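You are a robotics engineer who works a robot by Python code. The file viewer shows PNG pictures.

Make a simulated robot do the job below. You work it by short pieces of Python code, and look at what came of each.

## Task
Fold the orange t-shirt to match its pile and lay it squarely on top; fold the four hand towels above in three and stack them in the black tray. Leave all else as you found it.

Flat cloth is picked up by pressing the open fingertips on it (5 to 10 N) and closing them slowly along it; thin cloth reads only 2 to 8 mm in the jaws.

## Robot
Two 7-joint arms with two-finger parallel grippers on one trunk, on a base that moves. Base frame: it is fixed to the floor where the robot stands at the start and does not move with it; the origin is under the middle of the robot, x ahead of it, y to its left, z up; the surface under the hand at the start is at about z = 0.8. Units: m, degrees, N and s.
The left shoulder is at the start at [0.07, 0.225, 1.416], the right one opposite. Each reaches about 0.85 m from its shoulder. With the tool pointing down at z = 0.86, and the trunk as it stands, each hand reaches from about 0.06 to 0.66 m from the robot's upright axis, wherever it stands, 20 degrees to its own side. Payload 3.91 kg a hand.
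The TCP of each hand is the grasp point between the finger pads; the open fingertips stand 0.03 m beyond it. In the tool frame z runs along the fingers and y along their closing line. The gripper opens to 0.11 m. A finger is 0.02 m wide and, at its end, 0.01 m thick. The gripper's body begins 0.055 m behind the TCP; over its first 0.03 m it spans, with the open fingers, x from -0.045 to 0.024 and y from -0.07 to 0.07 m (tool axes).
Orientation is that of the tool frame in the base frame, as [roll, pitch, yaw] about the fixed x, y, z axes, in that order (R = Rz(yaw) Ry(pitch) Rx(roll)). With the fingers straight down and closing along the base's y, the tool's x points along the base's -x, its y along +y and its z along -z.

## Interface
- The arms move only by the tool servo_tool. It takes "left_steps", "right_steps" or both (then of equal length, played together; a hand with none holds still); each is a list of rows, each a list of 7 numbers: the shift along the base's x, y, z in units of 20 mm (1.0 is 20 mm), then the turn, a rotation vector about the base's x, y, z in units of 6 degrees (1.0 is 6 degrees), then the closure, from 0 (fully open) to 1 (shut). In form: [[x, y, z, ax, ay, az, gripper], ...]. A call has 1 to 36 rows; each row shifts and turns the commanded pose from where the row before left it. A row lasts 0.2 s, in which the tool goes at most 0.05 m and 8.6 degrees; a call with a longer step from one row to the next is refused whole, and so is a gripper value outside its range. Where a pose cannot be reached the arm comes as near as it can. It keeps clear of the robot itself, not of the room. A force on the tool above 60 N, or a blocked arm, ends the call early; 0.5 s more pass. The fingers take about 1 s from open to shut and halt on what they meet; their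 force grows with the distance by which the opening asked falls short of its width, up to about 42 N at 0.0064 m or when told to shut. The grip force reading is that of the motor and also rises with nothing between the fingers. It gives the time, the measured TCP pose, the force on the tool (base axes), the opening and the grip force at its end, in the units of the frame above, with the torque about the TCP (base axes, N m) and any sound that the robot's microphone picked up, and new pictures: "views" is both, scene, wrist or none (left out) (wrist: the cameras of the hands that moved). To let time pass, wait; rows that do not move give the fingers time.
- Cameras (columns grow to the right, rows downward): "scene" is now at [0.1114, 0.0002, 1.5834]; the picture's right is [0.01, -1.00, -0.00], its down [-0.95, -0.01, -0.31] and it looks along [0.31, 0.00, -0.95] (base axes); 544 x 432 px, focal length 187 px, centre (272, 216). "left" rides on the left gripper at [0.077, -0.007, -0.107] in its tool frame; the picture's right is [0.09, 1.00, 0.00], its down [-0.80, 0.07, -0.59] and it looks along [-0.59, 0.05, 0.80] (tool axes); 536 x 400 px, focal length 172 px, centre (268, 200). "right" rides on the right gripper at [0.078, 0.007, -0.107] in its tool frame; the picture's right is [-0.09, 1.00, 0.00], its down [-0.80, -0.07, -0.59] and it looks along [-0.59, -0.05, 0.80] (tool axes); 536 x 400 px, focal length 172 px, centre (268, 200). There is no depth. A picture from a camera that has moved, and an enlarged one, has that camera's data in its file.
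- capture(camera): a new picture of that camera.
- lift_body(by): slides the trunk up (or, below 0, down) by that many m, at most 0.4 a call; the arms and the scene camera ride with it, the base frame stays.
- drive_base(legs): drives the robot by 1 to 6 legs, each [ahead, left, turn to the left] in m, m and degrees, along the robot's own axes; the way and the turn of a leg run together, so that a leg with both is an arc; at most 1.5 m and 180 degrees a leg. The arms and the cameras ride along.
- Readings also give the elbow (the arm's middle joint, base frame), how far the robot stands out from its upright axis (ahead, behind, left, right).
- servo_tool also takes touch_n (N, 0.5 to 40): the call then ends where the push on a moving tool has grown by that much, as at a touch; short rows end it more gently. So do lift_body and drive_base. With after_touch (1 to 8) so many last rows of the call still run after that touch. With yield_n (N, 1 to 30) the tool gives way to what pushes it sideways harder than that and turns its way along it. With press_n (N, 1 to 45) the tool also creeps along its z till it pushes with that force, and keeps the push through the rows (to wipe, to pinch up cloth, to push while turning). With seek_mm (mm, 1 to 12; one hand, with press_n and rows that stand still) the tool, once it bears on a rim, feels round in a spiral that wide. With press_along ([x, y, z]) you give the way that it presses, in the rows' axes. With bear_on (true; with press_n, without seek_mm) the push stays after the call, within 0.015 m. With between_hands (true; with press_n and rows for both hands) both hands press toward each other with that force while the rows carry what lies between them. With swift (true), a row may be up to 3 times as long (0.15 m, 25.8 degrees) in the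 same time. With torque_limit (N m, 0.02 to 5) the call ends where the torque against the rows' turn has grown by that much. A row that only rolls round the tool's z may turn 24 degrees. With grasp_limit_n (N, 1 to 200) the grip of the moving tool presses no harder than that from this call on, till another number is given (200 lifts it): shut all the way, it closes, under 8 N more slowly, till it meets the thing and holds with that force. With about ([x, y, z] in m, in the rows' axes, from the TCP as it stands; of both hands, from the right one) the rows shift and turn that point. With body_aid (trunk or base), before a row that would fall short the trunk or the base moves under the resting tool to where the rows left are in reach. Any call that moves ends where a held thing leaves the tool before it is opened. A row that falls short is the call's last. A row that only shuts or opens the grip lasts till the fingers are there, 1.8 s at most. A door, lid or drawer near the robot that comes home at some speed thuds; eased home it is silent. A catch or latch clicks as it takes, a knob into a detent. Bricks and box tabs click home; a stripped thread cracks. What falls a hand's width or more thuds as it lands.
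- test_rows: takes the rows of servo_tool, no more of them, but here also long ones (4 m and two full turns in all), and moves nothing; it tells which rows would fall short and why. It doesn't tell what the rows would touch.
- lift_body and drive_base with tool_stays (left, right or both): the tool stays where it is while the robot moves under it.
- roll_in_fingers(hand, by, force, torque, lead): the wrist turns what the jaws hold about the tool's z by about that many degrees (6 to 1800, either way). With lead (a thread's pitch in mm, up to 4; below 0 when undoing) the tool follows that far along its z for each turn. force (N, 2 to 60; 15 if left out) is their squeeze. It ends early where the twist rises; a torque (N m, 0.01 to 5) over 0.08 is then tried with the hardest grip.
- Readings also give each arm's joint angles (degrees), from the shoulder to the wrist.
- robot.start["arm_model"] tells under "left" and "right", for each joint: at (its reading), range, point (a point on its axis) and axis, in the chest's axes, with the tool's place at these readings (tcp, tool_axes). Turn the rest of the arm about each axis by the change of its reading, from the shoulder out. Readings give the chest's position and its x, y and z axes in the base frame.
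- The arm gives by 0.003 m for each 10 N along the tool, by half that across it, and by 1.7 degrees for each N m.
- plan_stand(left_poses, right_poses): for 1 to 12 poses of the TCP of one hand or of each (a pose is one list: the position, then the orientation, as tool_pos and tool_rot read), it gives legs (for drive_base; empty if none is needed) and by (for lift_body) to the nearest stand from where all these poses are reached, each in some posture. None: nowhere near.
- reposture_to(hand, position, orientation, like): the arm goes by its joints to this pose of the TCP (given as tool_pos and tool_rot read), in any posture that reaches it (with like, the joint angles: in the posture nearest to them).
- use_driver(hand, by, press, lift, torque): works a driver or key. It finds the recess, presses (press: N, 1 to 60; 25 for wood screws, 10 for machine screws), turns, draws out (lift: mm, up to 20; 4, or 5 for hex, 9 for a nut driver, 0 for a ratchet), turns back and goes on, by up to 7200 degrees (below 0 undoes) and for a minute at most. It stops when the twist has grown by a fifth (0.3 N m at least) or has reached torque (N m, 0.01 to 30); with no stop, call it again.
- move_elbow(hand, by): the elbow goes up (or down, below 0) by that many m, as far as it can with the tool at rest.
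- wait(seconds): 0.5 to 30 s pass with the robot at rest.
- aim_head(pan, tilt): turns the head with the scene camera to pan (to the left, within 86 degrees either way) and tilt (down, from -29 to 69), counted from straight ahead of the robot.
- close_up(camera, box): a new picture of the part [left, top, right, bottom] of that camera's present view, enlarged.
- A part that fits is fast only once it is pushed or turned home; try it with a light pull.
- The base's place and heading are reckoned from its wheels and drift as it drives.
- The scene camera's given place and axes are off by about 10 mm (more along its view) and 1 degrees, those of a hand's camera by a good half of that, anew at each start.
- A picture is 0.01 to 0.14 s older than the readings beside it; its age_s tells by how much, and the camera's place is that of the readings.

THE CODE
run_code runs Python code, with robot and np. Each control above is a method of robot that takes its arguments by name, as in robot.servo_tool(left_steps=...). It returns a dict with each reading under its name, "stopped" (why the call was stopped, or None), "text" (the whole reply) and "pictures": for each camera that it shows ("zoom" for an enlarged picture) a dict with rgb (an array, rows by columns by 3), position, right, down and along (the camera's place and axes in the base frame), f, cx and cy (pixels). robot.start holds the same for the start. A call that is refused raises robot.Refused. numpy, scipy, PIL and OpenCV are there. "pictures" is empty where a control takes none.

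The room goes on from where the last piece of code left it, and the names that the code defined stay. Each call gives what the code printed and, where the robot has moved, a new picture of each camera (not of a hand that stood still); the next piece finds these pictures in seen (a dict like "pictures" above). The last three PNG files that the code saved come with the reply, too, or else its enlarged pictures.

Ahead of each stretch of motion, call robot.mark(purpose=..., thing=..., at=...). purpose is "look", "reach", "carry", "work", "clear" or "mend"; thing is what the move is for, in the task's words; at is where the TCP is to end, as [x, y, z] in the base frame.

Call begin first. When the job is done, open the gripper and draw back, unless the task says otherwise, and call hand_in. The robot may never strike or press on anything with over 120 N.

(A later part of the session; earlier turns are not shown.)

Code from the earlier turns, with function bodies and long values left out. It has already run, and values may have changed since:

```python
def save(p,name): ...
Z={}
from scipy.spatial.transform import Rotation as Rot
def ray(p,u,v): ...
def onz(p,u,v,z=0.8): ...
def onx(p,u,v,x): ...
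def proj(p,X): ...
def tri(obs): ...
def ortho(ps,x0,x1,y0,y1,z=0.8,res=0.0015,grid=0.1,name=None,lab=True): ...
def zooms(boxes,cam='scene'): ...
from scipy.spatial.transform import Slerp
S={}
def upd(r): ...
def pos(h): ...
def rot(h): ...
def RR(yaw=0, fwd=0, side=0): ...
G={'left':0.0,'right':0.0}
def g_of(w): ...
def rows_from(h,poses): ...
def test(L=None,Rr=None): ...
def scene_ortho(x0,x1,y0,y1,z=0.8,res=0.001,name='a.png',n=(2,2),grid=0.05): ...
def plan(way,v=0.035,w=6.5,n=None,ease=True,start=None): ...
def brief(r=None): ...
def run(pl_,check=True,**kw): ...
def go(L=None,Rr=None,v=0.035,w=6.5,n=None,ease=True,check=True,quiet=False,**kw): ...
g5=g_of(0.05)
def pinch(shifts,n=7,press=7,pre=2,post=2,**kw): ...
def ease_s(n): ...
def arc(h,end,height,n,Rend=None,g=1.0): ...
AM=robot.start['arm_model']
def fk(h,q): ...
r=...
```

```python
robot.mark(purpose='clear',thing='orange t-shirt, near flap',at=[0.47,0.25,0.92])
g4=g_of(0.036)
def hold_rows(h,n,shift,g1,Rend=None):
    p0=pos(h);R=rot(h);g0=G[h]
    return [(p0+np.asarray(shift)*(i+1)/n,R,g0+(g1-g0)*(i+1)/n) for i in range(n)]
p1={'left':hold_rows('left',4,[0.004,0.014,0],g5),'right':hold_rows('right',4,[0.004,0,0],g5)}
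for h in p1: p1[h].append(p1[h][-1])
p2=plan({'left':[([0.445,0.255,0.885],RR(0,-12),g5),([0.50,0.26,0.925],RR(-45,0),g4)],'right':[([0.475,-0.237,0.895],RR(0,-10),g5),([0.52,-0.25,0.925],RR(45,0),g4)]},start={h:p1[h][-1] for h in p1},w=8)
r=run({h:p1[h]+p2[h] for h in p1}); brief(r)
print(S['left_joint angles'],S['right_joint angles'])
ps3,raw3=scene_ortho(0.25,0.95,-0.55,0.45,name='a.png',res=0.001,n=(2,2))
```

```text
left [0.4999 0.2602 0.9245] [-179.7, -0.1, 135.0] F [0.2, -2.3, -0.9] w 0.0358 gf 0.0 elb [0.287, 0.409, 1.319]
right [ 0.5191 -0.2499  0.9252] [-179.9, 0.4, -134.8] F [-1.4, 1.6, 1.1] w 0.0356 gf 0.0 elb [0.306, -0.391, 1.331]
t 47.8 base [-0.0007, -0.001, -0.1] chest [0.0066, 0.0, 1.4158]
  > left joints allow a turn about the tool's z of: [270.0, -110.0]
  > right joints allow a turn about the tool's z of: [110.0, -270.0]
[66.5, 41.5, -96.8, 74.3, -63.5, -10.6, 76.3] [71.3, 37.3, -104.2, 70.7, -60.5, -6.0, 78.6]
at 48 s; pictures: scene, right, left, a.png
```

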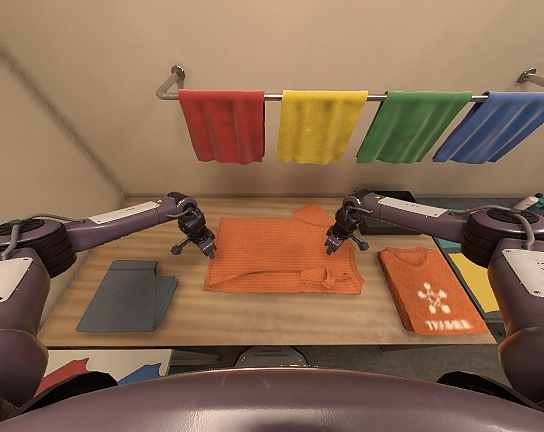

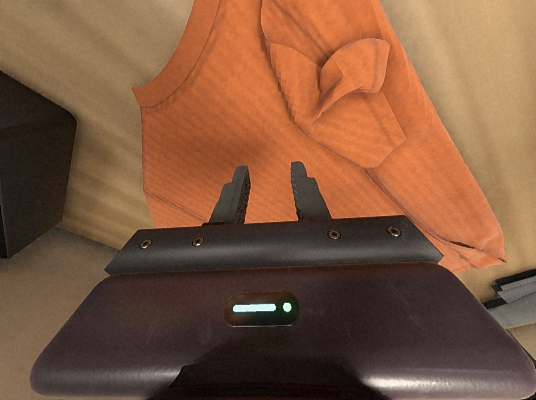

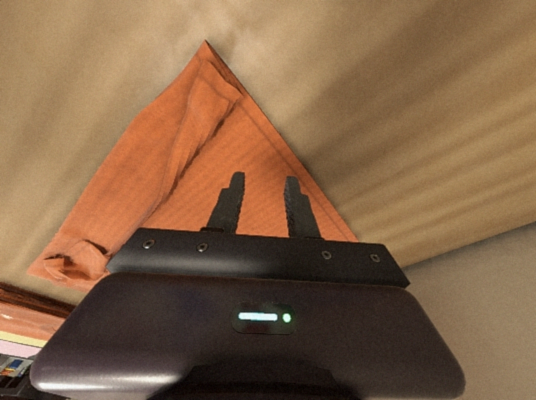

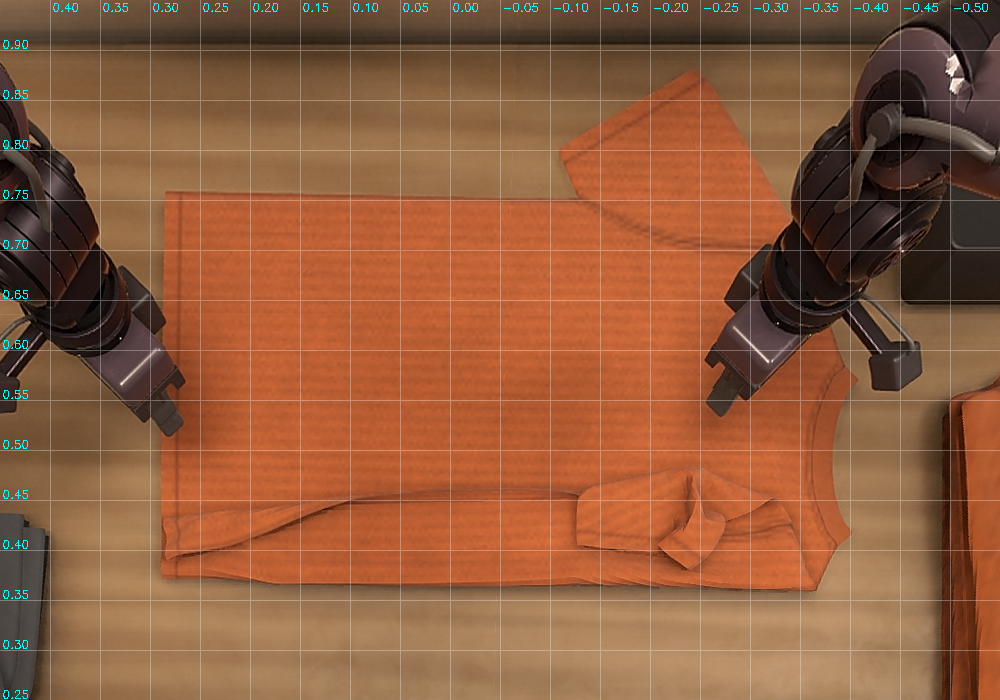

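```python
save(robot.close_up(camera='left',box=[100,30,300,190])['pictures']['zoom'],'a.png')
save(robot.close_up(camera='right',box=[240,10,440,190])['pictures']['zoom'],'b.png')
save(robot.close_up(camera='scene',box=[290,245,380,305])['pictures']['zoom'],'c.png')
```

```text
at 48 s; pictures: a.png, b.png, c.png
```

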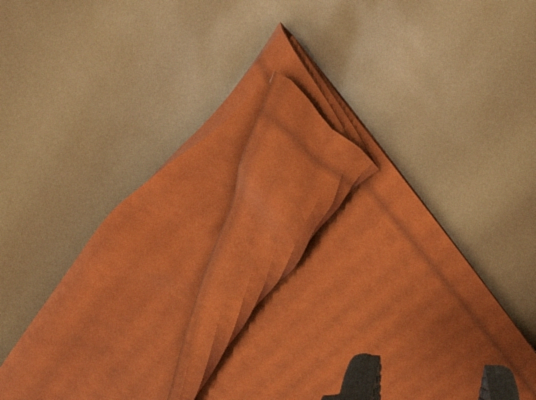

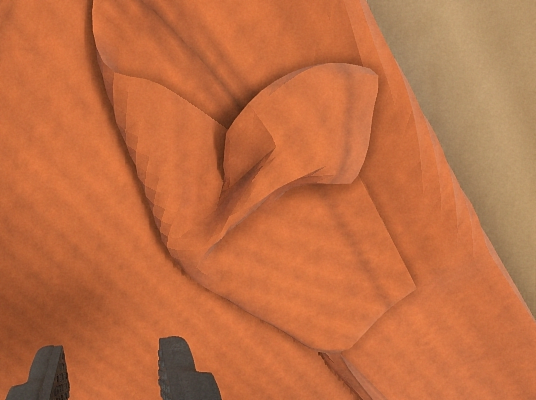

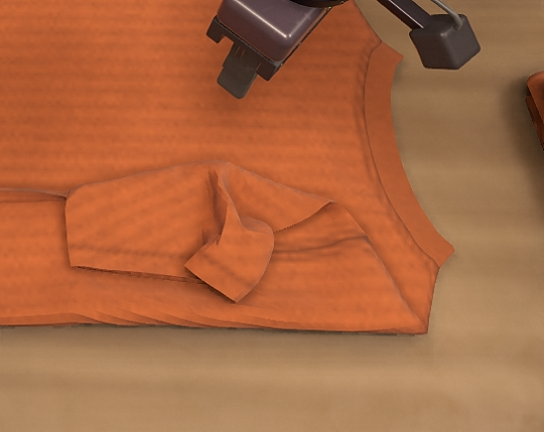

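```python
zr=robot.close_up(camera='right',box=[240,10,440,190])['pictures']['zoom']
zs_=robot.close_up(camera='scene',box=[290,245,380,305])['pictures']['zoom']
print(tri([(zr,378,68),(zs_,240,302)]),tri([(zr,355,182),(zs_,186,266)]),tri([(zr,415,289),(zs_,70,265)]),tri([(zr,226,130),(zs_,243,222)]))
print('pile corner',tri([(Z['rp'],67,359),(Z['pile'],202,33)]), tri([(Z['rp'],189,345),(Z['pile'],80,57)]))
for dx in (0.17,0.20):
  for dz in (0,0.1):
    Lw=[([0.745-dx,0.27,0.87+dz],RR(-90,0),g4),([0.745-dx,0.27,0.83+dz],RR(-90,0),g4)]
    Rw=[([0.80-dx,-0.25,0.87+dz],RR(90,0),g4),([0.80-dx,-0.25,0.83+dz],RR(90,0),g4)]
    p1=plan({'left':Lw,'right':Rw},v=0.03)
    print(dx,dz,test(p1['left'],p1['right'])['text'][:400])
```

```text
[ 0.37309964 -0.23370552  0.8261577 ] [ 0.39793183 -0.2025707   0.82233675] [ 0.40073297 -0.1244145   0.8139687 ] [ 0.42730117 -0.2561222   0.81215835]
pile corner [ 0.58245024 -0.71408178  0.80636507] [ 0.57187871 -0.55069107  0.81072962]
0.17 0 right hand would fall short: row 9, 10, 11 (row 9: the arm is stretched; short by 0.007 m and 2.0 degrees; the last pose is in reach with the trunk moved by -0.15 m; with body_aid the robot looks for a place from which the rows are in reach)
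0.17 0.1 every row is in reach
0.2 0 every row is in reach
0.2 0.1 every row is in reach
at 48 s; pictures: scene, 141_zoom.png, 142_zoom.png
```

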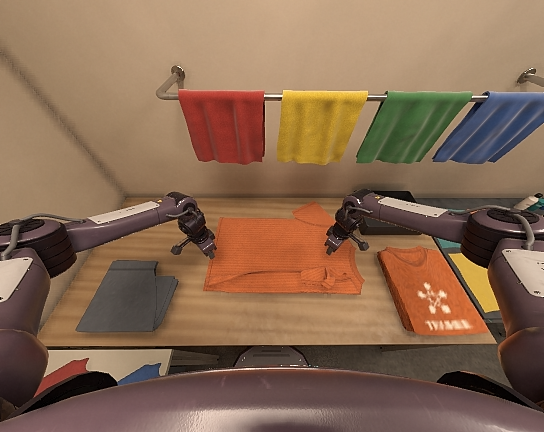

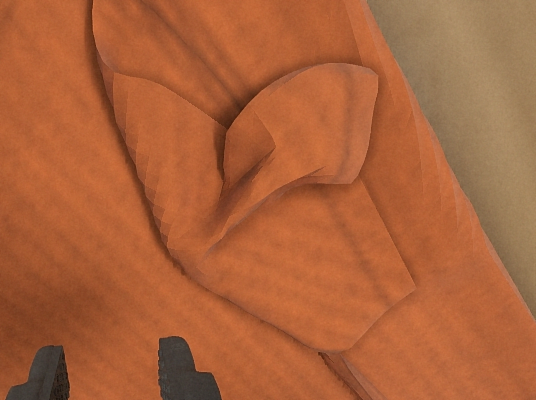

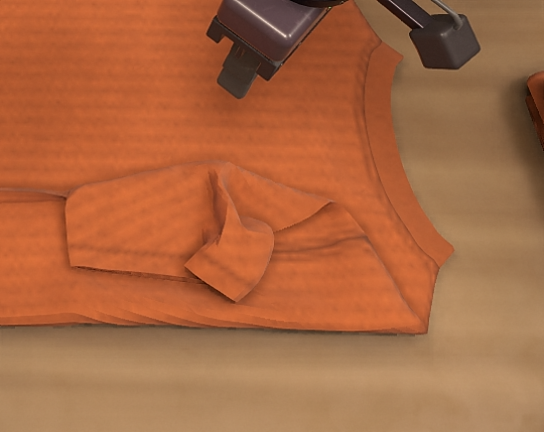

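```python
robot.mark(purpose='reach',thing='orange t-shirt, far side',at=[0.74,0.27,0.83])
r=upd(robot.lift_body(by=-0.05))
r=upd(robot.drive_base(legs=[[0.2,0,0]])); brief(r)
r=go([([0.738,0.268,0.862],RR(-90,0),g4)],[([0.808,-0.235,0.862],RR(90,0),g4)],w=8,views='both')
ortho([r['pictures']['left']],0.62,0.88,0.12,0.38,name='a.png',res=0.0005,grid=0.02)
ortho([r['pictures']['right']],0.66,0.94,-0.40,-0.08,name='b.png',res=0.0005,grid=0.02)
ps3,raw3=scene_ortho(0.30,0.95,-0.55,0.45,name='c.png',res=0.001,n=(2,2))
```

```text
left [0.7003 0.2568 0.8736] [-179.6, -0.2, 134.7] F [1.4, 0.3, -1.5] w 0.0358 gf 0.0 elb [0.487, 0.408, 1.271]
right [ 0.7174 -0.253   0.8745] [-180.0, 0.3, -135.2] F [0.2, 2.6, 0.7] w 0.0356 gf 0.1 elb [0.502, -0.394, 1.283]
t 50.8 base [0.1983, 0.0022, -0.4] chest [0.2089, -0.0005, 1.366]
left [0.7366 0.2678 0.8629] [179.8, 0.3, 90.3] F [1.0, -0.3, -0.7] w 0.0358 gf 0.1 elb [0.511, 0.379, 1.278]
right [ 0.8064 -0.2352  0.8624] [-180.0, 0.2, -90.2] F [0.3, 2.8, -1.1] w 0.0356 gf 0.0 elb [0.547, -0.271, 1.269]
t 53.6 base [0.1981, 0.0022, -0.4] chest [0.2047, -0.0003, 1.366]
  > left joints allow a turn about the tool's z of: [220.0, -160.0]
  > right joints allow a turn about the tool's z of: [180.0, -220.0]
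at 54 s; pictures: scene, right, left, a.png, b.png, c.png
```

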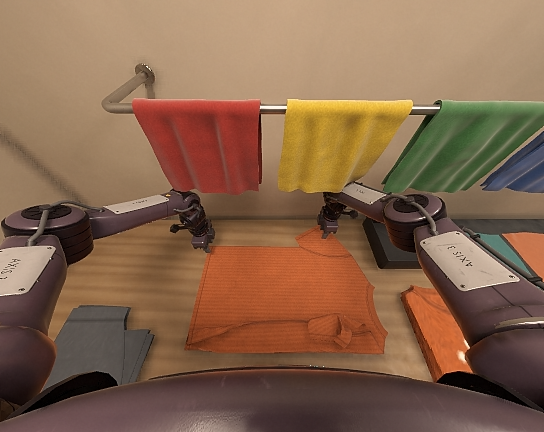

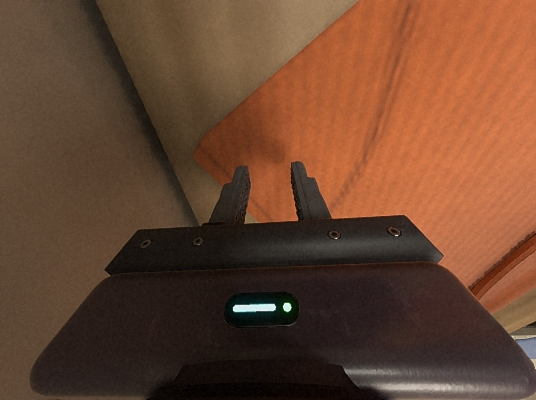

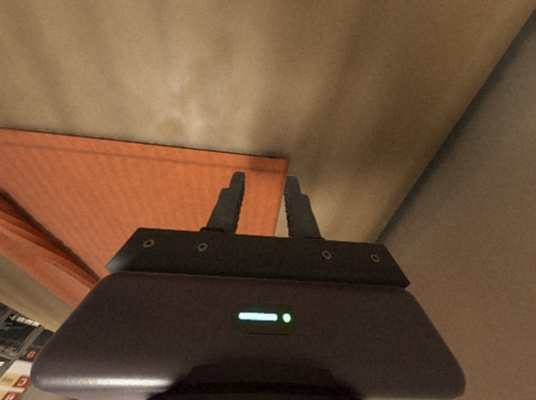

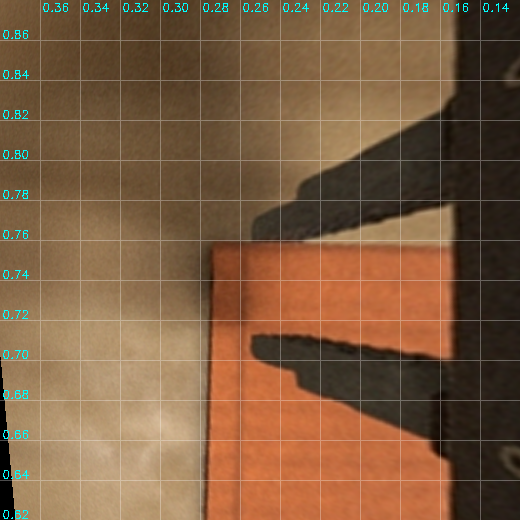

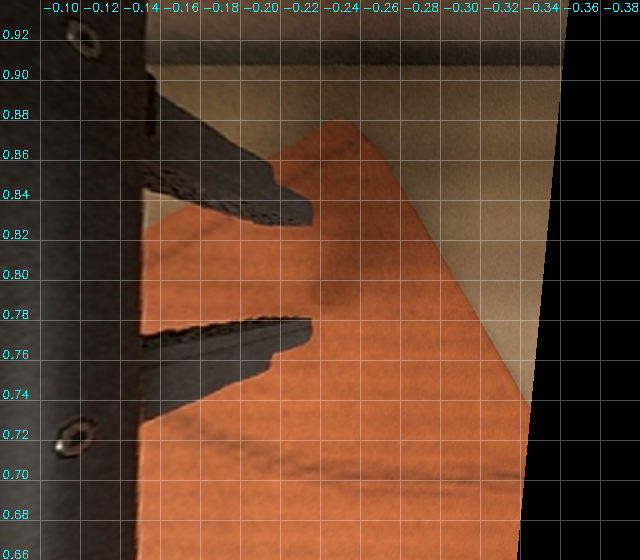

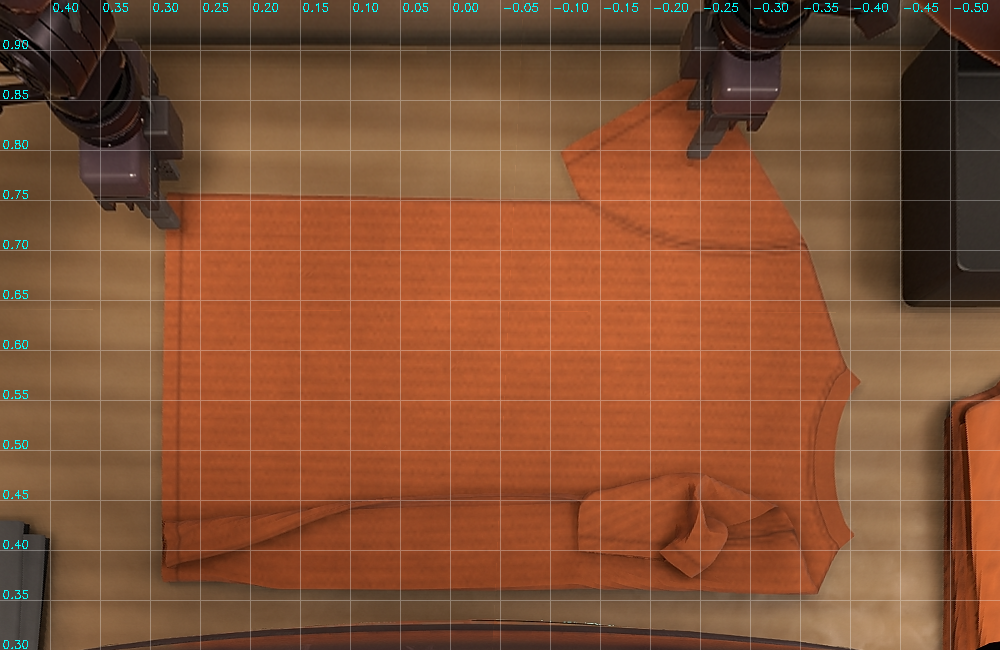

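```python
r=go([([0.7365,0.266,0.8335],RR(-90,0),g4)],[([0.808,-0.237,0.8335],RR(90,0),g4)],v=0.012,quiet=True)
r=pinch({'left':[-0.014,0,0],'right':[-0.014,0,0]},n=6,pre=4,views='both')
save(robot.close_up(camera='left',box=[200,130,340,240])['pictures']['zoom'],'a.png')
save(robot.close_up(camera='right',box=[190,100,370,240])['pictures']['zoom'],'b.png')
ps3,raw3=scene_ortho(0.30,0.95,-0.55,0.45,name='c.png',res=0.001,n=(2,2))
```

```text
left [0.7255 0.2662 0.8321] [179.9, 0.0, 89.8] F [1.8, -1.0, 6.2] w 0.0037 gf 42.1 elb [0.51, 0.37, 1.261]
right [ 0.7954 -0.2373  0.8323] [-179.5, -0.2, -89.9] F [2.2, 0.5, 7.1] w 0.0029 gf 39.2 elb [0.541, -0.263, 1.25]
t 58.2 base [0.1981, 0.0022, -0.4] chest [0.2032, -0.0001, 1.3663]
  > left joints allow a turn about the tool's z of: [220.0, -330.0]
  > right joints allow a turn about the tool's z of: [160.0, -220.0]
at 58 s; pictures: scene, right, left, a.png, b.png, c.png
```

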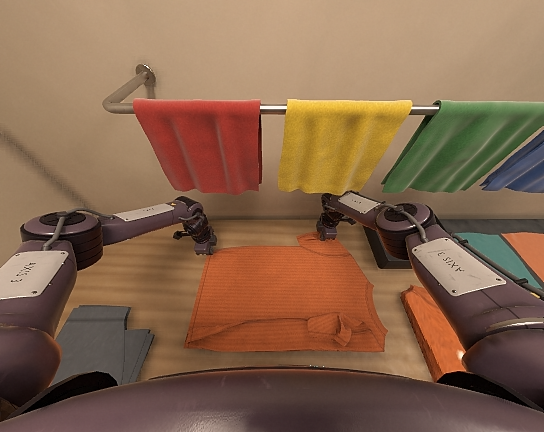

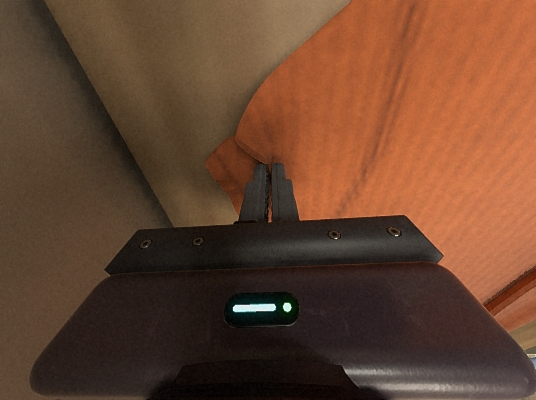

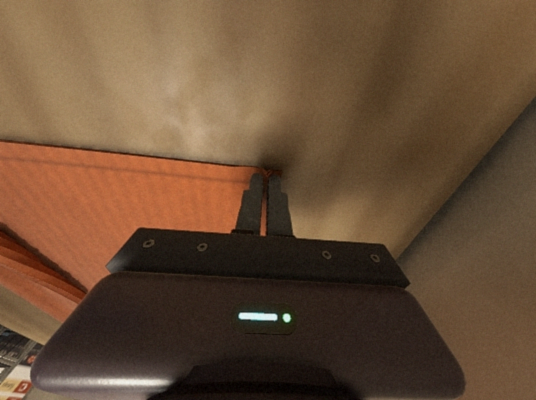

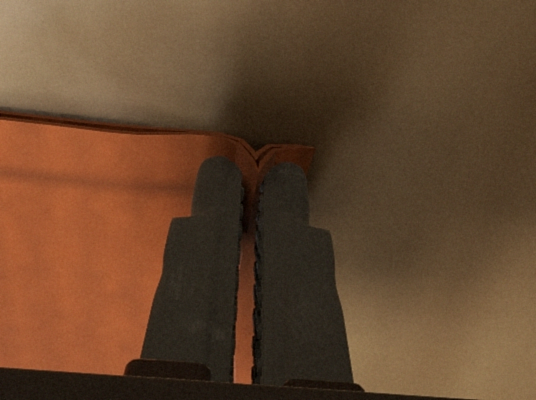

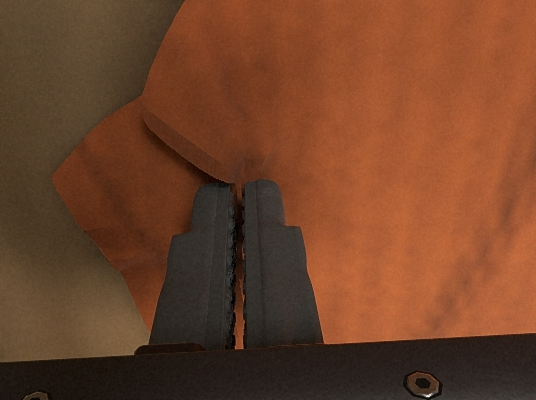

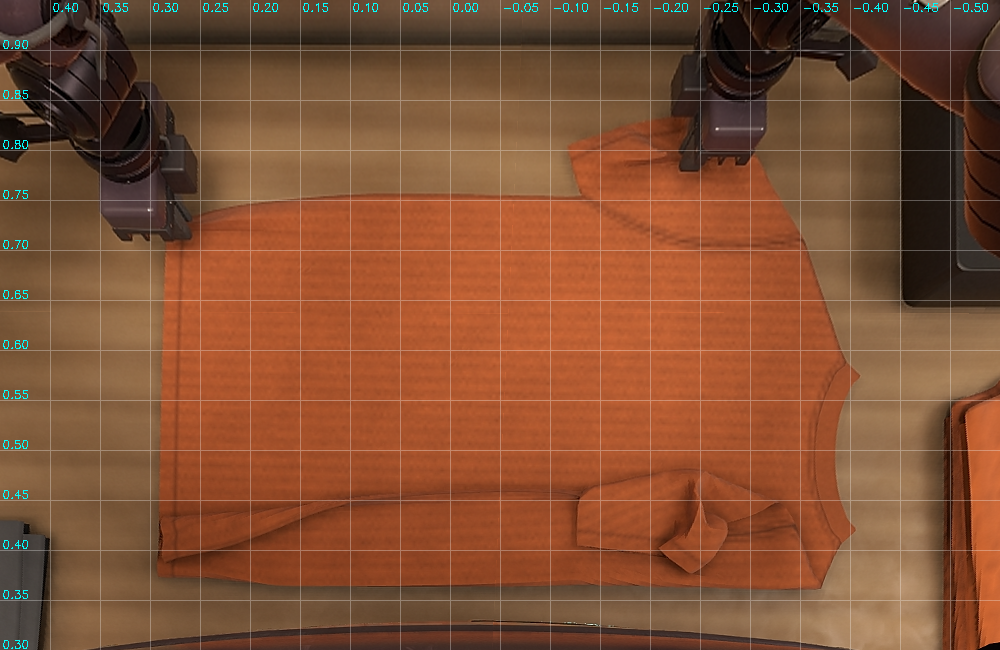

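```python
def tip(h): return pos(h)+0.03*rot(h).apply([0,0,1])
def tcp(t,R): return np.asarray(t,float)-0.03*R.apply([0,0,1])
def tiparc(h,end,height,n,Rend=None,g=1.0,rs=1.0):
    p0=tip(h); end=np.asarray(end,float); s=ease_s(n); th=s*np.pi
    Q=Slerp([0,1],Rot.concatenate([rot(h),Rend if Rend is not None else rot(h)]))(np.clip(s*rs,0,1))
    u=0.75*(1-np.cos(th))/2+0.25*s
    return [(tcp(p0+(end-p0)*u[i]+[0,0,height*np.sin(th[i])],Q[i]),Q[i],g) for i in range(n)]
def RY(fwd,yaw,side=0):  # yaw first, then lean about base axes
    return Rot.from_euler('x',side,degrees=True)*Rot.from_euler('y',-fwd,degrees=True)*RR(yaw)
robot.mark(purpose='work',thing='orange t-shirt, fold far side in',at=[0.58,0.267,0.845])
r=run({'left':tiparc('left',[0.598,0.268,0.818],0.045,20,RY(38,-90),rs=1.15),'right':tiparc('right',[0.513,-0.232,0.826],0.105,20,RY(35,90),rs=1.15)},views='both'); brief(r)
ps3,raw3=scene_ortho(0.30,0.95,-0.55,0.45,name='c.png',res=0.001,n=(2,2))
```

```text
left [0.577  0.2679 0.837 ] [142.3, -0.3, 90.2] F [-1.0, 0.2, -0.1] w 0.0037 gf 42.1 elb [0.382, 0.482, 1.261]
right [ 0.4954 -0.2318  0.846 ] [-145.5, -0.1, -90.0] F [0.1, 1.7, 0.5] w 0.0028 gf 39.5 elb [0.359, -0.484, 1.242]
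t 63.6 base [0.1981, 0.0022, -0.4] chest [0.201, -0.0005, 1.366]
  > left joints allow a turn about the tool's z of: [180.0, -190.0]
  > right joints allow a turn about the tool's z of: [200.0, -170.0]
at 64 s; pictures: scene, right, left, c.png
```

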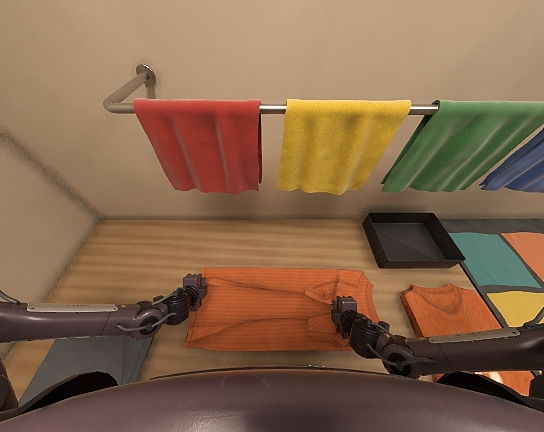

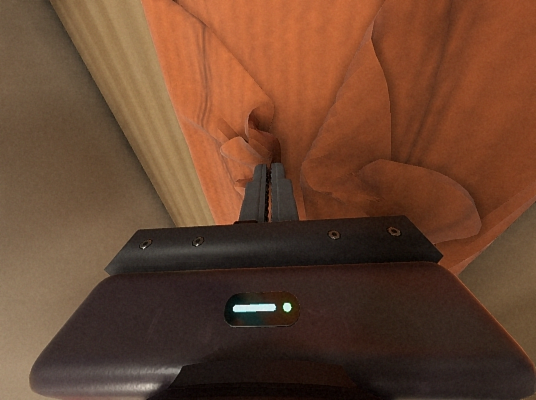

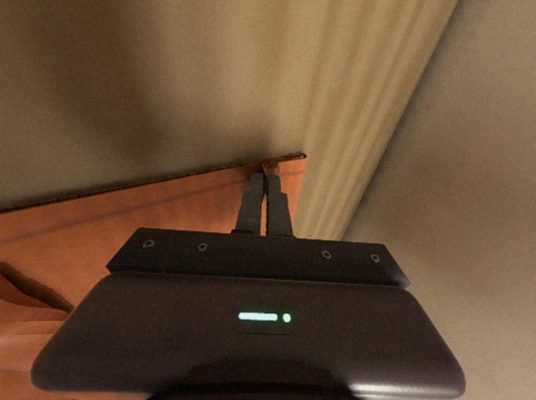

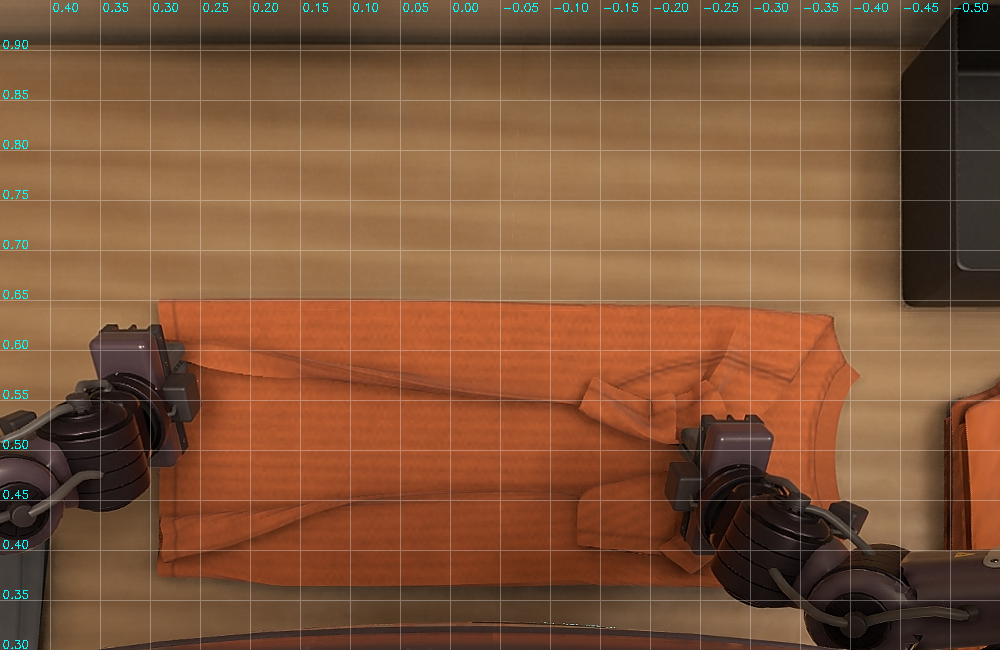

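```python
def seq(*segs,h=None):
    """segs: (tip xyz, Rot, grip, nrows) straight pieces in fingertip terms"""
    t0=tip(h);R=rot(h);g=G[h];out=[]
    for t1,R1,g1,n in segs:
        t1=np.asarray(t1,float); sl=Slerp([0,1],Rot.concatenate([R,R1]))
        for i in range(n):
            s=(i+1)/n; Q=sl(s); out.append((tcp(t0+(t1-t0)*s,Q),Q,g+(g1-g)*s))
        t0,R,g=t1,R1,g1
    return out
RL=RY(38,-90);RRr=RY(35,90)
r=run({'left':seq(([0.583,0.268,0.816],RL,1,3),([0.583,0.268,0.816],RL,1,1),h='left'),
       'right':seq(([0.497,-0.232,0.822],RRr,1,3),([0.497,-0.232,0.822],RRr,1,1),h='right')})
robot.mark(purpose='clear',thing='orange t-shirt, far flap',at=[0.50,0.27,0.92])
r=run({'left':seq(([0.578,0.268,0.824],RL,g4,3),([0.578,0.268,0.824],RL,g4,1),([0.535,0.268,0.826],RY(20,-90),g4,4),([0.50,0.27,0.89],RY(0,-90),g4,4),h='left'),
       'right':seq(([0.492,-0.232,0.830],RRr,g4,3),([0.492,-0.232,0.830],RRr,g4,1),([0.475,-0.232,0.86],RY(20,90),g4,4),([0.50,-0.22,0.92],RY(0,80),g4,4),h='right')},views='both'); brief(r)
ps3,raw3=scene_ortho(0.30,0.95,-0.55,0.45,name='c.png',res=0.001,n=(2,2))
```

```text
left [0.5001 0.2696 0.9198] [-180.0, -0.2, 90.0] F [-1.1, -0.9, -1.9] w 0.0356 gf 0.0 elb [0.379, 0.499, 1.314]
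right [ 0.4994 -0.2199  0.9506] [-179.8, 0.3, -100.0] F [-1.7, 0.9, -0.6] w 0.0358 gf 0.1 elb [0.396, -0.484, 1.281]
t 67.8 base [0.1981, 0.0022, -0.4] chest [0.2013, -0.0004, 1.3656]
  > left joints allow a turn about the tool's z of: [220.0, -130.0]
  > right joints allow a turn about the tool's z of: [100.0, -240.0]
at 68 s; pictures: scene, right, left, c.png
```

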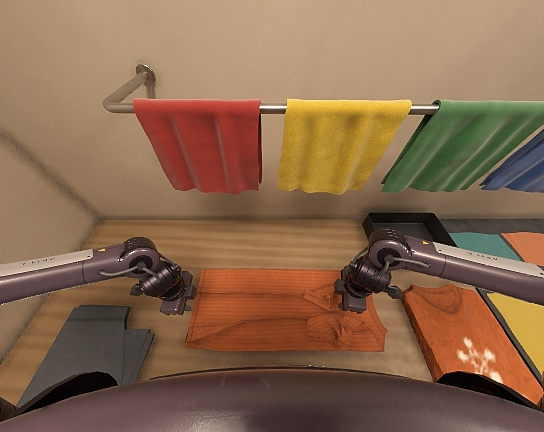

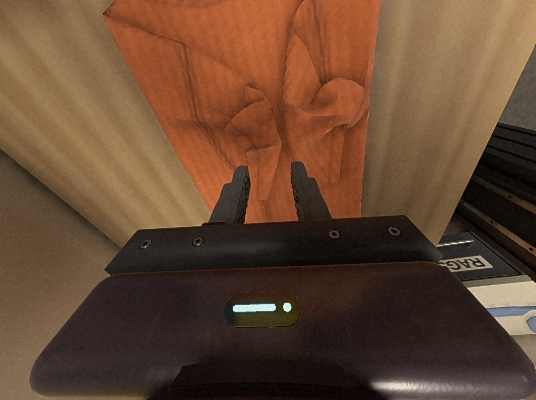

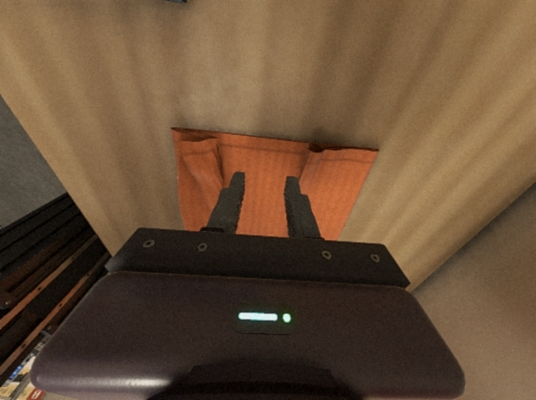

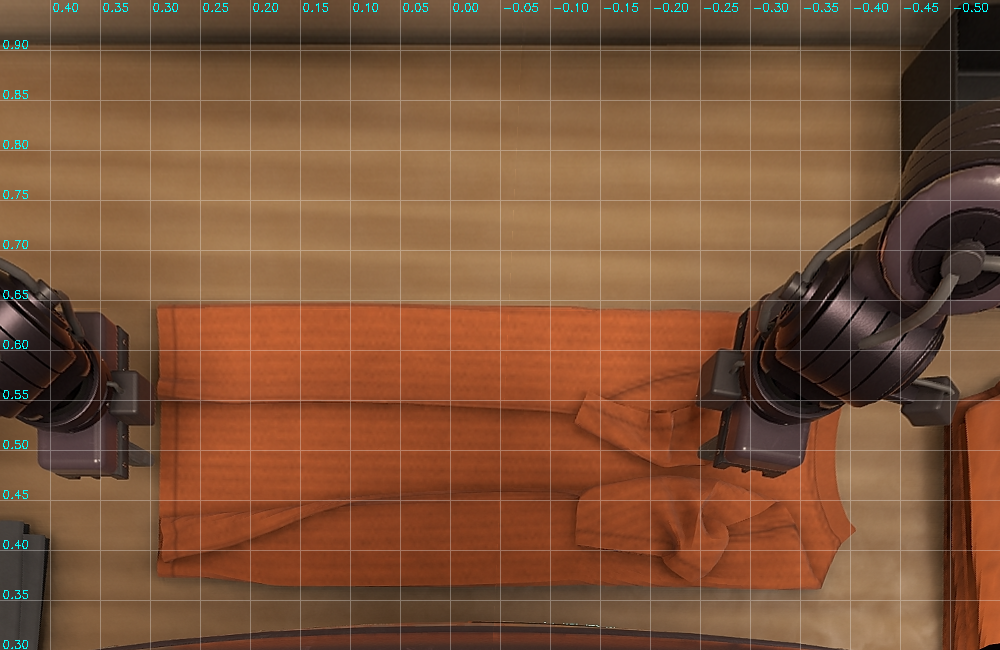

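```python
save(robot.close_up(camera='right',box=[180,0,400,200])['pictures']['zoom'],'a.png')
zl=robot.close_up(camera='left',box=[160,100,390,220])['pictures']['zoom']; save(zl,'b.png')
save(robot.close_up(camera='scene',box=[290,265,400,360])['pictures']['zoom'],'c.png')
print(S['left_joint angles'],S['right_joint angles'])
print(onz(zl,27,145,0.805),onz(zl,510,195,0.805))
```

```text
[67.1, 70.0, -105.9, 121.5, -60.6, -25.7, 46.2] [56.6, 62.6, -87.7, 125.5, -74.8, -28.2, 68.4]
[0.37834288 0.27238919 0.805     ] [0.65119329 0.26768836 0.805     ]
at 68 s; pictures: a.png, b.png, c.png
```

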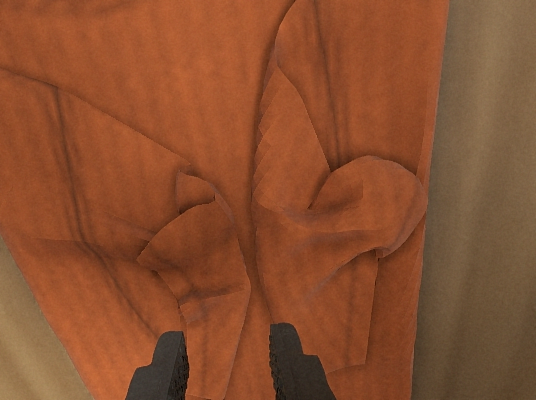

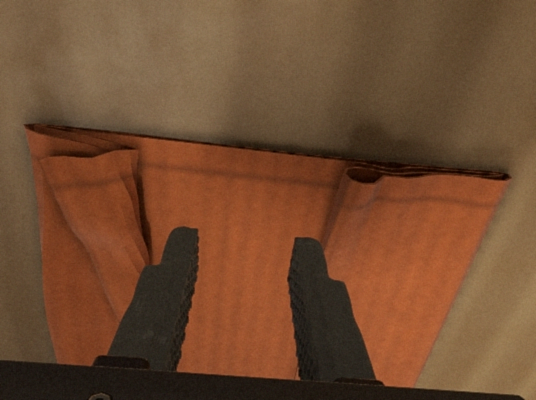

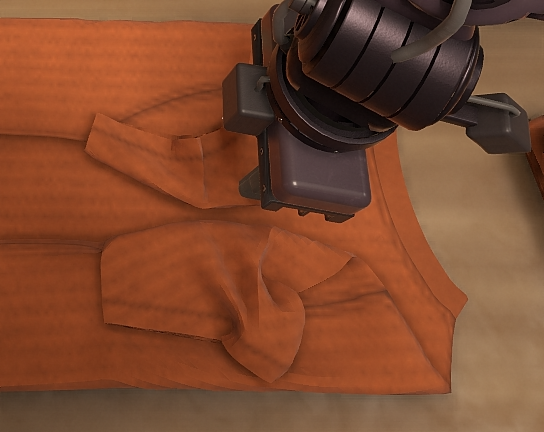

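```python
def base(): 
    x,y,h=S['robot x, y, heading']; return np.array([x,y,0.]),Rot.from_euler('z',h,degrees=True)
def virt(poses,b,dz=0):
    """poses meant for the stand b=(x,y,heading), trunk moved by dz -> poses for the present stand"""
    p0,B0=base(); p1=np.array([b[0],b[1],0.]); B1=Rot.from_euler('z',b[2],degrees=True); T=B0*B1.inv()
    return [(T.apply(np.asarray(p,float)-p1)+p0-[0,0,dz],T*R,g) for p,R,g in poses]
def tt(L,Rr):
    t=test(L,Rr)['text'].replace('with body_aid the robot looks for a place from which the rows are in reach','').replace('(1 is at the shoulder)','')
    return t
def TP(t,R,g=1): return (tcp(t,R),R,g)
for hd,dz in ((30,0),(30,-0.05),(25,-0.05),(20,-0.08)):
    b1=(0.15,0,hd); b2=(0.15,-0.32,hd)
    def chain(x,yaw):
        A=[TP([x,0.25,0.88],RY(0,yaw/2+(-45 if yaw==0 else 50)+15)),TP([x,0.25,0.84],RY(0,yaw)),TP([x,0.25,0.805],RY(0,yaw)),TP([x,0.21,0.90],RY(0,yaw,5)),TP([x,0.12,0.98],RY(0,yaw,15))]
        B=[TP([x-0.01,-0.27,0.91],RY(0,yaw,28)),TP([x-0.01,-0.305,0.83],RY(0,yaw,35)),TP([x-0.01,-0.34,0.84],RY(0,yaw,20)),TP([x,-0.25,0.90],RY(0,yaw,0)),TP([x,-0.06,0.86],RY(0,yaw,0)),TP([x,-0.06,0.805],RY(0,yaw,0)),TP([x,-0.12,0.98],RY(0,yaw,0))]
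        return virt(A,b1,dz)+virt(B,b2,dz)
    print(hd,dz,tt(chain(0.398,0),chain(0.636,180)))
```

```text
30 0 left hand would fall short: row 5, 6, 7, 8, 9 (row 5: joint 5, 7 at its end ; short by 0.038 m and 3.0 degrees; another posture of the arm reaches the last pose; )
30 -0.05 left hand would fall short: row 5, 6, 7, 8, 9 (row 5: joint 5, 7 at its end ; short by 0.057 m and 4.0 degrees; another posture of the arm reaches the last pose; )
25 -0.05 left hand would fall short: row 5, 6, 7, 8, 9 (row 5: joint 5, 7 at its end ; short by 0.074 m and 6.0 degrees; another posture of the arm reaches the last pose; )
20 -0.08 left hand would fall short: row 5, 6, 7, 8, 9 (row 5: joint 5, 7 at its end ; short by 0.099 m and 8.0 degrees; another posture of the arm reaches the last pose; )
right hand would fall short: row 3, 11 (row 3: the arm would meet the robot's body; short by 0.009 m and 0.0 degrees; another posture of the arm reaches the last pose; )
at 68 s; pictures: scene
```

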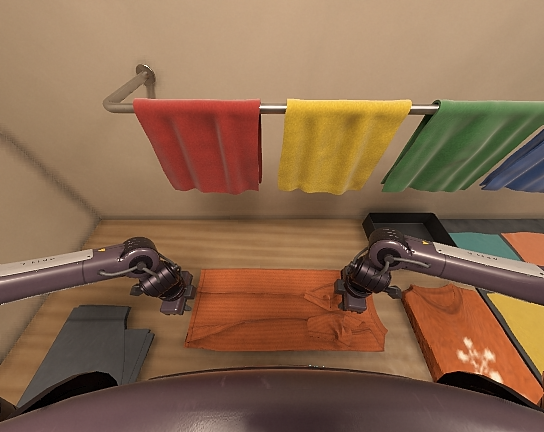

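```python
from scipy.optimize import least_squares
def swivel(h,pts):
    s,e,w=pts[1],pts[3],pts[5]; a=(w-s)/np.linalg.norm(w-s)
    d=np.array([0,0,-1.]); d=d-a*(d@a); d/=np.linalg.norm(d)+1e-9
    o=np.cross(a,d)*(1 if h=='left' else -1)
    v=e-s; return np.degrees(np.arctan2(v@o,v@d))
def to_chest(p,R,b,cz):
    B=Rot.from_euler('z',b[2],degrees=True)
    return B.inv().apply(np.asarray(p,float)-[b[0],b[1],cz])-[0.004,0,0], (B.inv()*R).as_matrix()
def ik(h,p,Rm,sw,q0):
    lo,hi=np.array(AM[h]['range']).T
    def f(q):
        t,R,pts=fk(h,q)
        e=Rot.from_matrix(R@Rm.T).as_rotvec()
        return np.r_[(t-p)*10,e*2,np.radians(((swivel(h,pts)-sw+180)%360)-180)*0.3]
    s=least_squares(f,np.clip(q0,lo+.1,hi-.1),bounds=(lo,hi),max_nfev=60,x_scale=50)
    return s.x,np.linalg.norm(s.fun[:6]),s.fun[6]
def scan(h,p,R,b,cz,sws=(0,20,40,60,80,100,120),show=True):
    pc,Rm=to_chest(p,R,b,cz); out=[]
    for sw in sws:
        best=None
        for j7 in (-90,90):
            q,e,es=ik(h,pc,Rm,sw,np.array([20+sw*.3,sw*.5,-sw,90,-sw*.4,-80+sw*.6,j7]))
            if best is None or e+abs(es)<best[1]+abs(best[2]): best=(q,e,es)
            if e+abs(es)<0.002: break
        if best[1]+abs(best[2])<0.005: out.append((sw,best[0]))
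    if show: print(h,np.round(p,2),' | '.join('%d:%s'%(sw,' '.join('%d'%x for x in q)) for sw,q in out))
    return out
for h in('left','right'): print(h,swivel(h,fk(h,S[h+'_joint angles'])[2]))
b1=(0.15,0,30); b2=(0.15,-0.32,30)
for x,h,yaw in ((0.398,'left',0),(0.636,'right',180)):
    for t,sd,b,cz in (([x,0.25,0.805],0,b1,1.366),([x,0.12,0.98],10,b1,1.366),([x,0.12,0.98],10,b1,1.43),([x,-0.305,0.83],35,b2,1.43),([x,-0.305,0.83],35,b2,1.366),([x,-0.06,0.805],0,b2,1.366),([x,-0.12,1.16],0,b2,1.43)):
        R=RY(0,yaw,sd); scan(h,tcp(t,R),R,b,cz)
```

```text
left 108.57641474514381
right 95.61676602056829
left [0.4  0.25 0.84] 0:-13 6 -25 100 0 -85 -3 | 20:3 13 -27 90 -79 -76 76 | 40:14 22 -44 90 -80 -63 92 | 60:29 29 -65 91 -75 -50 103 | 80:46 30 -88 93 -67 -37 114 | 100:63 27 -111 95 -57 -26 125 | 120:77 18 -131 97 -46 -16 136
left [0.4  0.11 1.01] 
left [0.4  0.11 1.01] 0:-3 4 -50 110 -27 -109 47 | 20:12 13 -73 110 25 -109 17
left [ 0.4  -0.32  0.85] 20:13 -20 -99 46 21 -97 42
left [ 0.4  -0.32  0.85] 20:14 -15 -87 64 -16 -110 70
left [ 0.4  -0.06  0.84] 0:-13 5 -23 100 0 -85 -5 | 20:2 13 -25 90 -79 -76 74 | 40:14 22 -42 90 -80 -63 90 | 60:28 29 -63 91 -75 -50 101 | 80:45 32 -86 93 -67 -37 112 | 100:62 28 -110 95 -57 -26 123 | 120:77 20 -130 97 -46 -16 134
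left [ 0.4  -0.12  1.19] 120:113 22 -106 129 -70 12 165
right [0.64 0.25 0.84] 0:27 -11 -19 48 0 -78 -127 | 20:34 -5 -25 42 -35 -73 -92 | 40:41 -3 -34 34 -50 -64 -73 | 60:47 -3 -46 28 -57 -53 -61 | 80:52 -4 -58 24 -61 -41 -52 | 100:56 -6 -71 21 -63 -29 -44 | 120:60 -7 -88 20 -64 -14 -34
right [0.64 0.11 1.01] 0:8 0 -13 105 27 -108 -162 | 100:79 43 -94 99 -69 -8 -5 | 120:99 38 -122 102 -52 1 3
right [0.64 0.11 1.01] 0:9 0 -18 94 57 -100 171 | 80:52 39 -67 90 -75 -25 -20 | 100:71 40 -95 93 -62 -12 -11 | 120:90 35 -122 95 -47 -2 0
right [ 0.64 -0.32  0.85] 0:0 0 35 71 -68 -53 -122 | 20:-3 10 19 71 -65 -38 -109 | 40:-4 23 2 73 -60 -25 -97 | 60:-1 36 -15 75 -51 -12 -84 | 80:6 47 -39 78 -38 -2 -70 | 100:25 56 -71 80 -23 4 -55 | 120:51 55 -111 81 -6 8 -38
right [ 0.64 -0.32  0.85] 20:-4 11 20 84 -77 -41 -94 | 40:-7 25 5 87 -68 -27 -85 | 60:-5 40 -10 89 -57 -15 -74 | 80:2 54 -32 91 -43 -5 -62 | 100:27 64 -69 93 -27 1 -49 | 120:64 63 -119 94 -9 5 -35
right [ 0.64 -0.06  0.84] 0:29 -12 -19 45 0 -77 -126 | 20:35 -7 -25 39 -32 -72 -94 | 40:42 -5 -34 31 -47 -64 -76 | 60:48 -6 -43 25 -54 -54 -65 | 80:52 -7 -53 20 -57 -45 -58 | 100:55 -8 -61 16 -60 -37 -53 | 120:57 -10 -68 13 -61 -30 -50
right [ 0.64 -0.12  1.19] 120:104 18 -107 83 -79 15 4
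at 68 s; pictures: none, as the robot has not moved
```

```python
def carry_pose(h,c,ang,tilt,half=0.119):
    # pack edge centre c (fingertips), turned by ang (0: edge along x, outer side +y), tilt toward the outer side
    Z_=Rot.from_euler('z',ang,degrees=True)
    off=Z_.apply([-half if h=='left' else half,0,0])
    R=Z_*RY(0,0 if h=='left' else 180,tilt)
    return TP(np.asarray(c,float)+off,R)
for yb,hd,tl in ((-0.36,30,15),(-0.40,30,15),(-0.40,30,25),(-0.40,35,20)):
    b1=(0.15,0,hd); b2=(0.15,yb,hd); b3=(0.0,-0.6,0)
    def chain(h,x,yaw,tl):
        A=[TP([x,0.25,0.88],RY(0,-30 if yaw==0 else 140)),TP([x,0.25,0.84],RY(0,yaw)),TP([x,0.25,0.805],RY(0,yaw)),TP([x,0.22,0.89],RY(0,yaw,0)),TP([x,0.16,0.945],RY(0,yaw,0))]
        B=[TP([x-0.01,-0.27,0.90],RY(0,yaw,tl*.5)),TP([x-0.01,-0.31,0.83],RY(0,yaw,tl)),TP([x-0.01,-0.36,0.83],RY(0,yaw,0)),TP([x,-0.25,0.88],RY(0,yaw,0)),TP([x,-0.06,0.86],RY(0,yaw,0)),TP([x,-0.06,0.805],RY(0,yaw,0))]
        B+=[carry_pose(h,[0.52,-0.11,0.90],-8,0),carry_pose(h,[0.52,-0.17,1.0],-25,15),carry_pose(h,[0.54,-0.2,1.1],-45,35),carry_pose(h,[0.56,-0.2,1.18],-60,55)]
        C=[carry_pose(h,[0.56,-0.63,1.18],-90,55),carry_pose(h,[0.4,-0.63,1.0],-90,50),carry_pose(h,[0.25,-0.63,0.86],-90,45)]
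        return virt(A,b1)+virt(B,b2)+virt(C,b3)
    print(yb,hd,tl,tt(chain('left',0.398,0,tl),chain('right',0.636,180,30)))
```

```text
-0.36 30 15 left hand would fall short: row 7, 8, 18 (row 7: the arm would meet the robot's body; short by 0.021 m and 2.0 degrees; another posture of the arm reaches the last pose; )
right hand would fall short: row 11, 15 (row 11: the arm would meet the robot's body; short by 0.046 m and 0.0 degrees; another posture of the arm reaches the last pose; )
-0.4 30 15 left hand would fall short: row 18 (row 18: the arm would meet the robot's body; short by 0.191 m and 5.0 degrees; another posture of the arm reaches the last pose; )
right hand would fall short: row 10, 11, 12, 15 (row 10: the arm would meet the robot's body; short by 0.043 m and 0.0 degrees; another posture of the arm reaches the last pose; )
-0.4 30 25 left hand would fall short: row 7, 8, 18 (row 7: joint 5, 7 at its end ; short by 0.053 m and 8.0 degrees; another posture of the arm reaches the last pose; )
right hand would fall short: row 10, 11, 12, 15 (row 10: the arm would meet the robot's body; short by 0.043 m and 0.0 degrees; another posture of the arm reaches the last pose; )
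-0.4 35 20 left hand would fall short: row 7, 8, 18 (row 7: the arm would meet the robot's body; short by 0.032 m and 4.0 degrees; another posture of the arm reaches the last pose; )
right hand would fall short: row 10, 11, 15 (row 10: the arm can't take that pose from this posture; short by 0.012 m and 0.0 degrees; another posture of the arm reaches the last pose; )
at 68 s; pictures: scene
```

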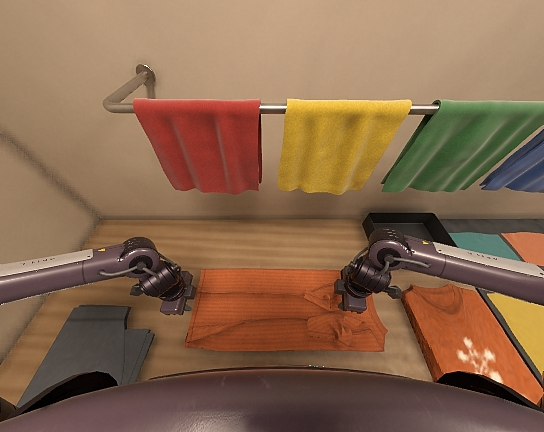

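```python
for hd,y1,y2,y3,tl,x4 in ((40,-0.03,-0.48,-0.34,20,-0.08),(45,-0.05,-0.50,-0.36,20,-0.08),(40,-0.03,-0.52,-0.34,25,-0.12),(36,-0.0,-0.48,-0.31,15,-0.05)):
    b1=(0.13,y1,hd); b2=(0.13,y2,hd); b3=(0.13,y3,hd); b4=(x4,-0.62,0)
    def chain(h,x,yaw,tl):
        A=[TP([x,0.25,0.88],RY(0,-20 if yaw==0 else 150)),TP([x,0.25,0.84],RY(0,yaw)),TP([x,0.25,0.805],RY(0,yaw)),TP([x,0.235,0.88],RY(0,yaw,0)),TP([x,0.19,0.935],RY(0,yaw,0))]
        B=[TP([x-0.01,-0.29,0.88],RY(0,yaw,tl*.5)),TP([x-0.01,-0.31,0.83],RY(0,yaw,tl)),TP([x-0.01,-0.35,0.83],RY(0,yaw,0)),TP([x,-0.25,0.88],RY(0,yaw,0))]
        C=[TP([x,-0.06,0.86],RY(0,yaw,0)),TP([x,-0.06,0.805],RY(0,yaw,0))]
        C+=[carry_pose(h,[0.52,-0.09,0.90],-8,0),carry_pose(h,[0.53,-0.12,1.0],-22,15),carry_pose(h,[0.54,-0.11,1.1],-37,35),carry_pose(h,[0.55,-0.08,1.18],-50,55)]
        D=[carry_pose(h,[0.57,-0.63,1.18],-90,55),carry_pose(h,[0.48,-0.63,1.1],-90,52),carry_pose(h,[0.4,-0.63,1.0],-90,50),carry_pose(h,[0.32,-0.63,0.93],-90,45),carry_pose(h,[0.25,-0.63,0.86],-90,40),carry_pose(h,[0.21,-0.63,0.87],-90,20)]
        return virt(A,b1)+virt(B,b2)+virt(C,b3)+virt(D,b4)
    print(hd,y1,y2,y3,tl,tt(chain('left',0.398,0,tl),chain('right',0.636,180,30)))
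```

```text
40 -0.03 -0.48 -0.34 20 every row is in reach
45 -0.05 -0.5 -0.36 20 every row is in reach
40 -0.03 -0.52 -0.34 25 every row is in reach
36 -0.0 -0.48 -0.31 15 every row is in reach
at 68 s; pictures: scene
```

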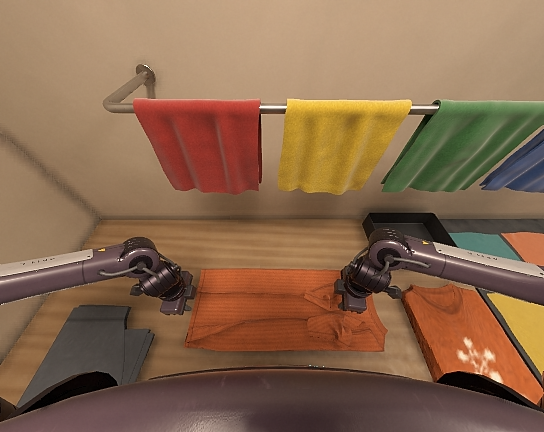

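```python
def leg_to(x,y,hd,frm=None):
    x0,y0,h0=frm if frm is not None else S['robot x, y, heading']; th=np.radians(hd-h0)
    d=Rot.from_euler('z',-(h0+(hd-h0)/2),degrees=True).apply([x-x0,y-y0,0])
    k=1 if abs(th)<1e-6 else (th/2)/np.sin(th/2)
    return [float(d[0]*k),float(d[1]*k),float(hd-h0)]
def drive_to(x,y,hd,**kw):
    r=upd(robot.drive_base(legs=[leg_to(x,y,hd)],**kw)); return r
robot.mark(purpose='reach',thing='orange t-shirt, hem',at=[0.398,0.25,0.835])
r=drive_to(0.13,-0.03,40); brief(r)
g45=g_of(0.042)
r=go([TP([0.33,0.29,0.885],RY(0,-20),g45),TP([0.398,0.252,0.84],RY(0,0),g45)],[TP([0.60,0.17,0.90],RY(0,160),g45),TP([0.636,0.252,0.84],RY(0,180),g45)],w=8,views='both')
ortho([r['pictures']['left']],0.32,0.56,0.14,0.38,z=0.806,name='a.png',res=0.0005,grid=0.02)
ortho([r['pictures']['right']],0.48,0.72,0.14,0.38,z=0.806,name='b.png',res=0.0005,grid=0.02)
ps3,raw3=scene_ortho(0.25,0.85,-0.45,0.45,name='c.png',res=0.001,n=(2,2))
```

```text
left [0.1918 0.3677 0.92  ] [180.0, -0.2, 129.2] F [2.0, -2.2, -0.8] w 0.0356 gf 0.0 elb [-0.047, 0.468, 1.314]
right [ 0.5011 -0.0122  0.9503] [-179.8, 0.3, -60.7] F [-1.6, 0.3, -1.2] w 0.0358 gf 0.0 elb [0.588, -0.282, 1.28]
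t 70.0 base [0.1328, -0.0333, 39.0] chest [0.1305, -0.031, 1.3656]
left [0.3985 0.2516 0.8696] [179.8, 0.0, -179.9] F [0.1, -1.3, -1.2] w 0.0416 gf 0.1 elb [0.174, 0.413, 1.221]
right [0.636  0.2522 0.8695] [-180.0, 0.0, 0.1] F [-1.4, 2.4, 0.2] w 0.0418 gf 0.1 elb [0.55, 0.004, 1.26]
t 73.5 base [0.1328, -0.0333, 39.0] chest [0.1337, -0.0291, 1.3661]
  > left joints allow a turn about the tool's z of: [310.0, -70.0]
  > right joints allow a turn about the tool's z of: [320.0, -190.0]
at 74 s; pictures: scene, right, left, a.png, b.png, c.png
```

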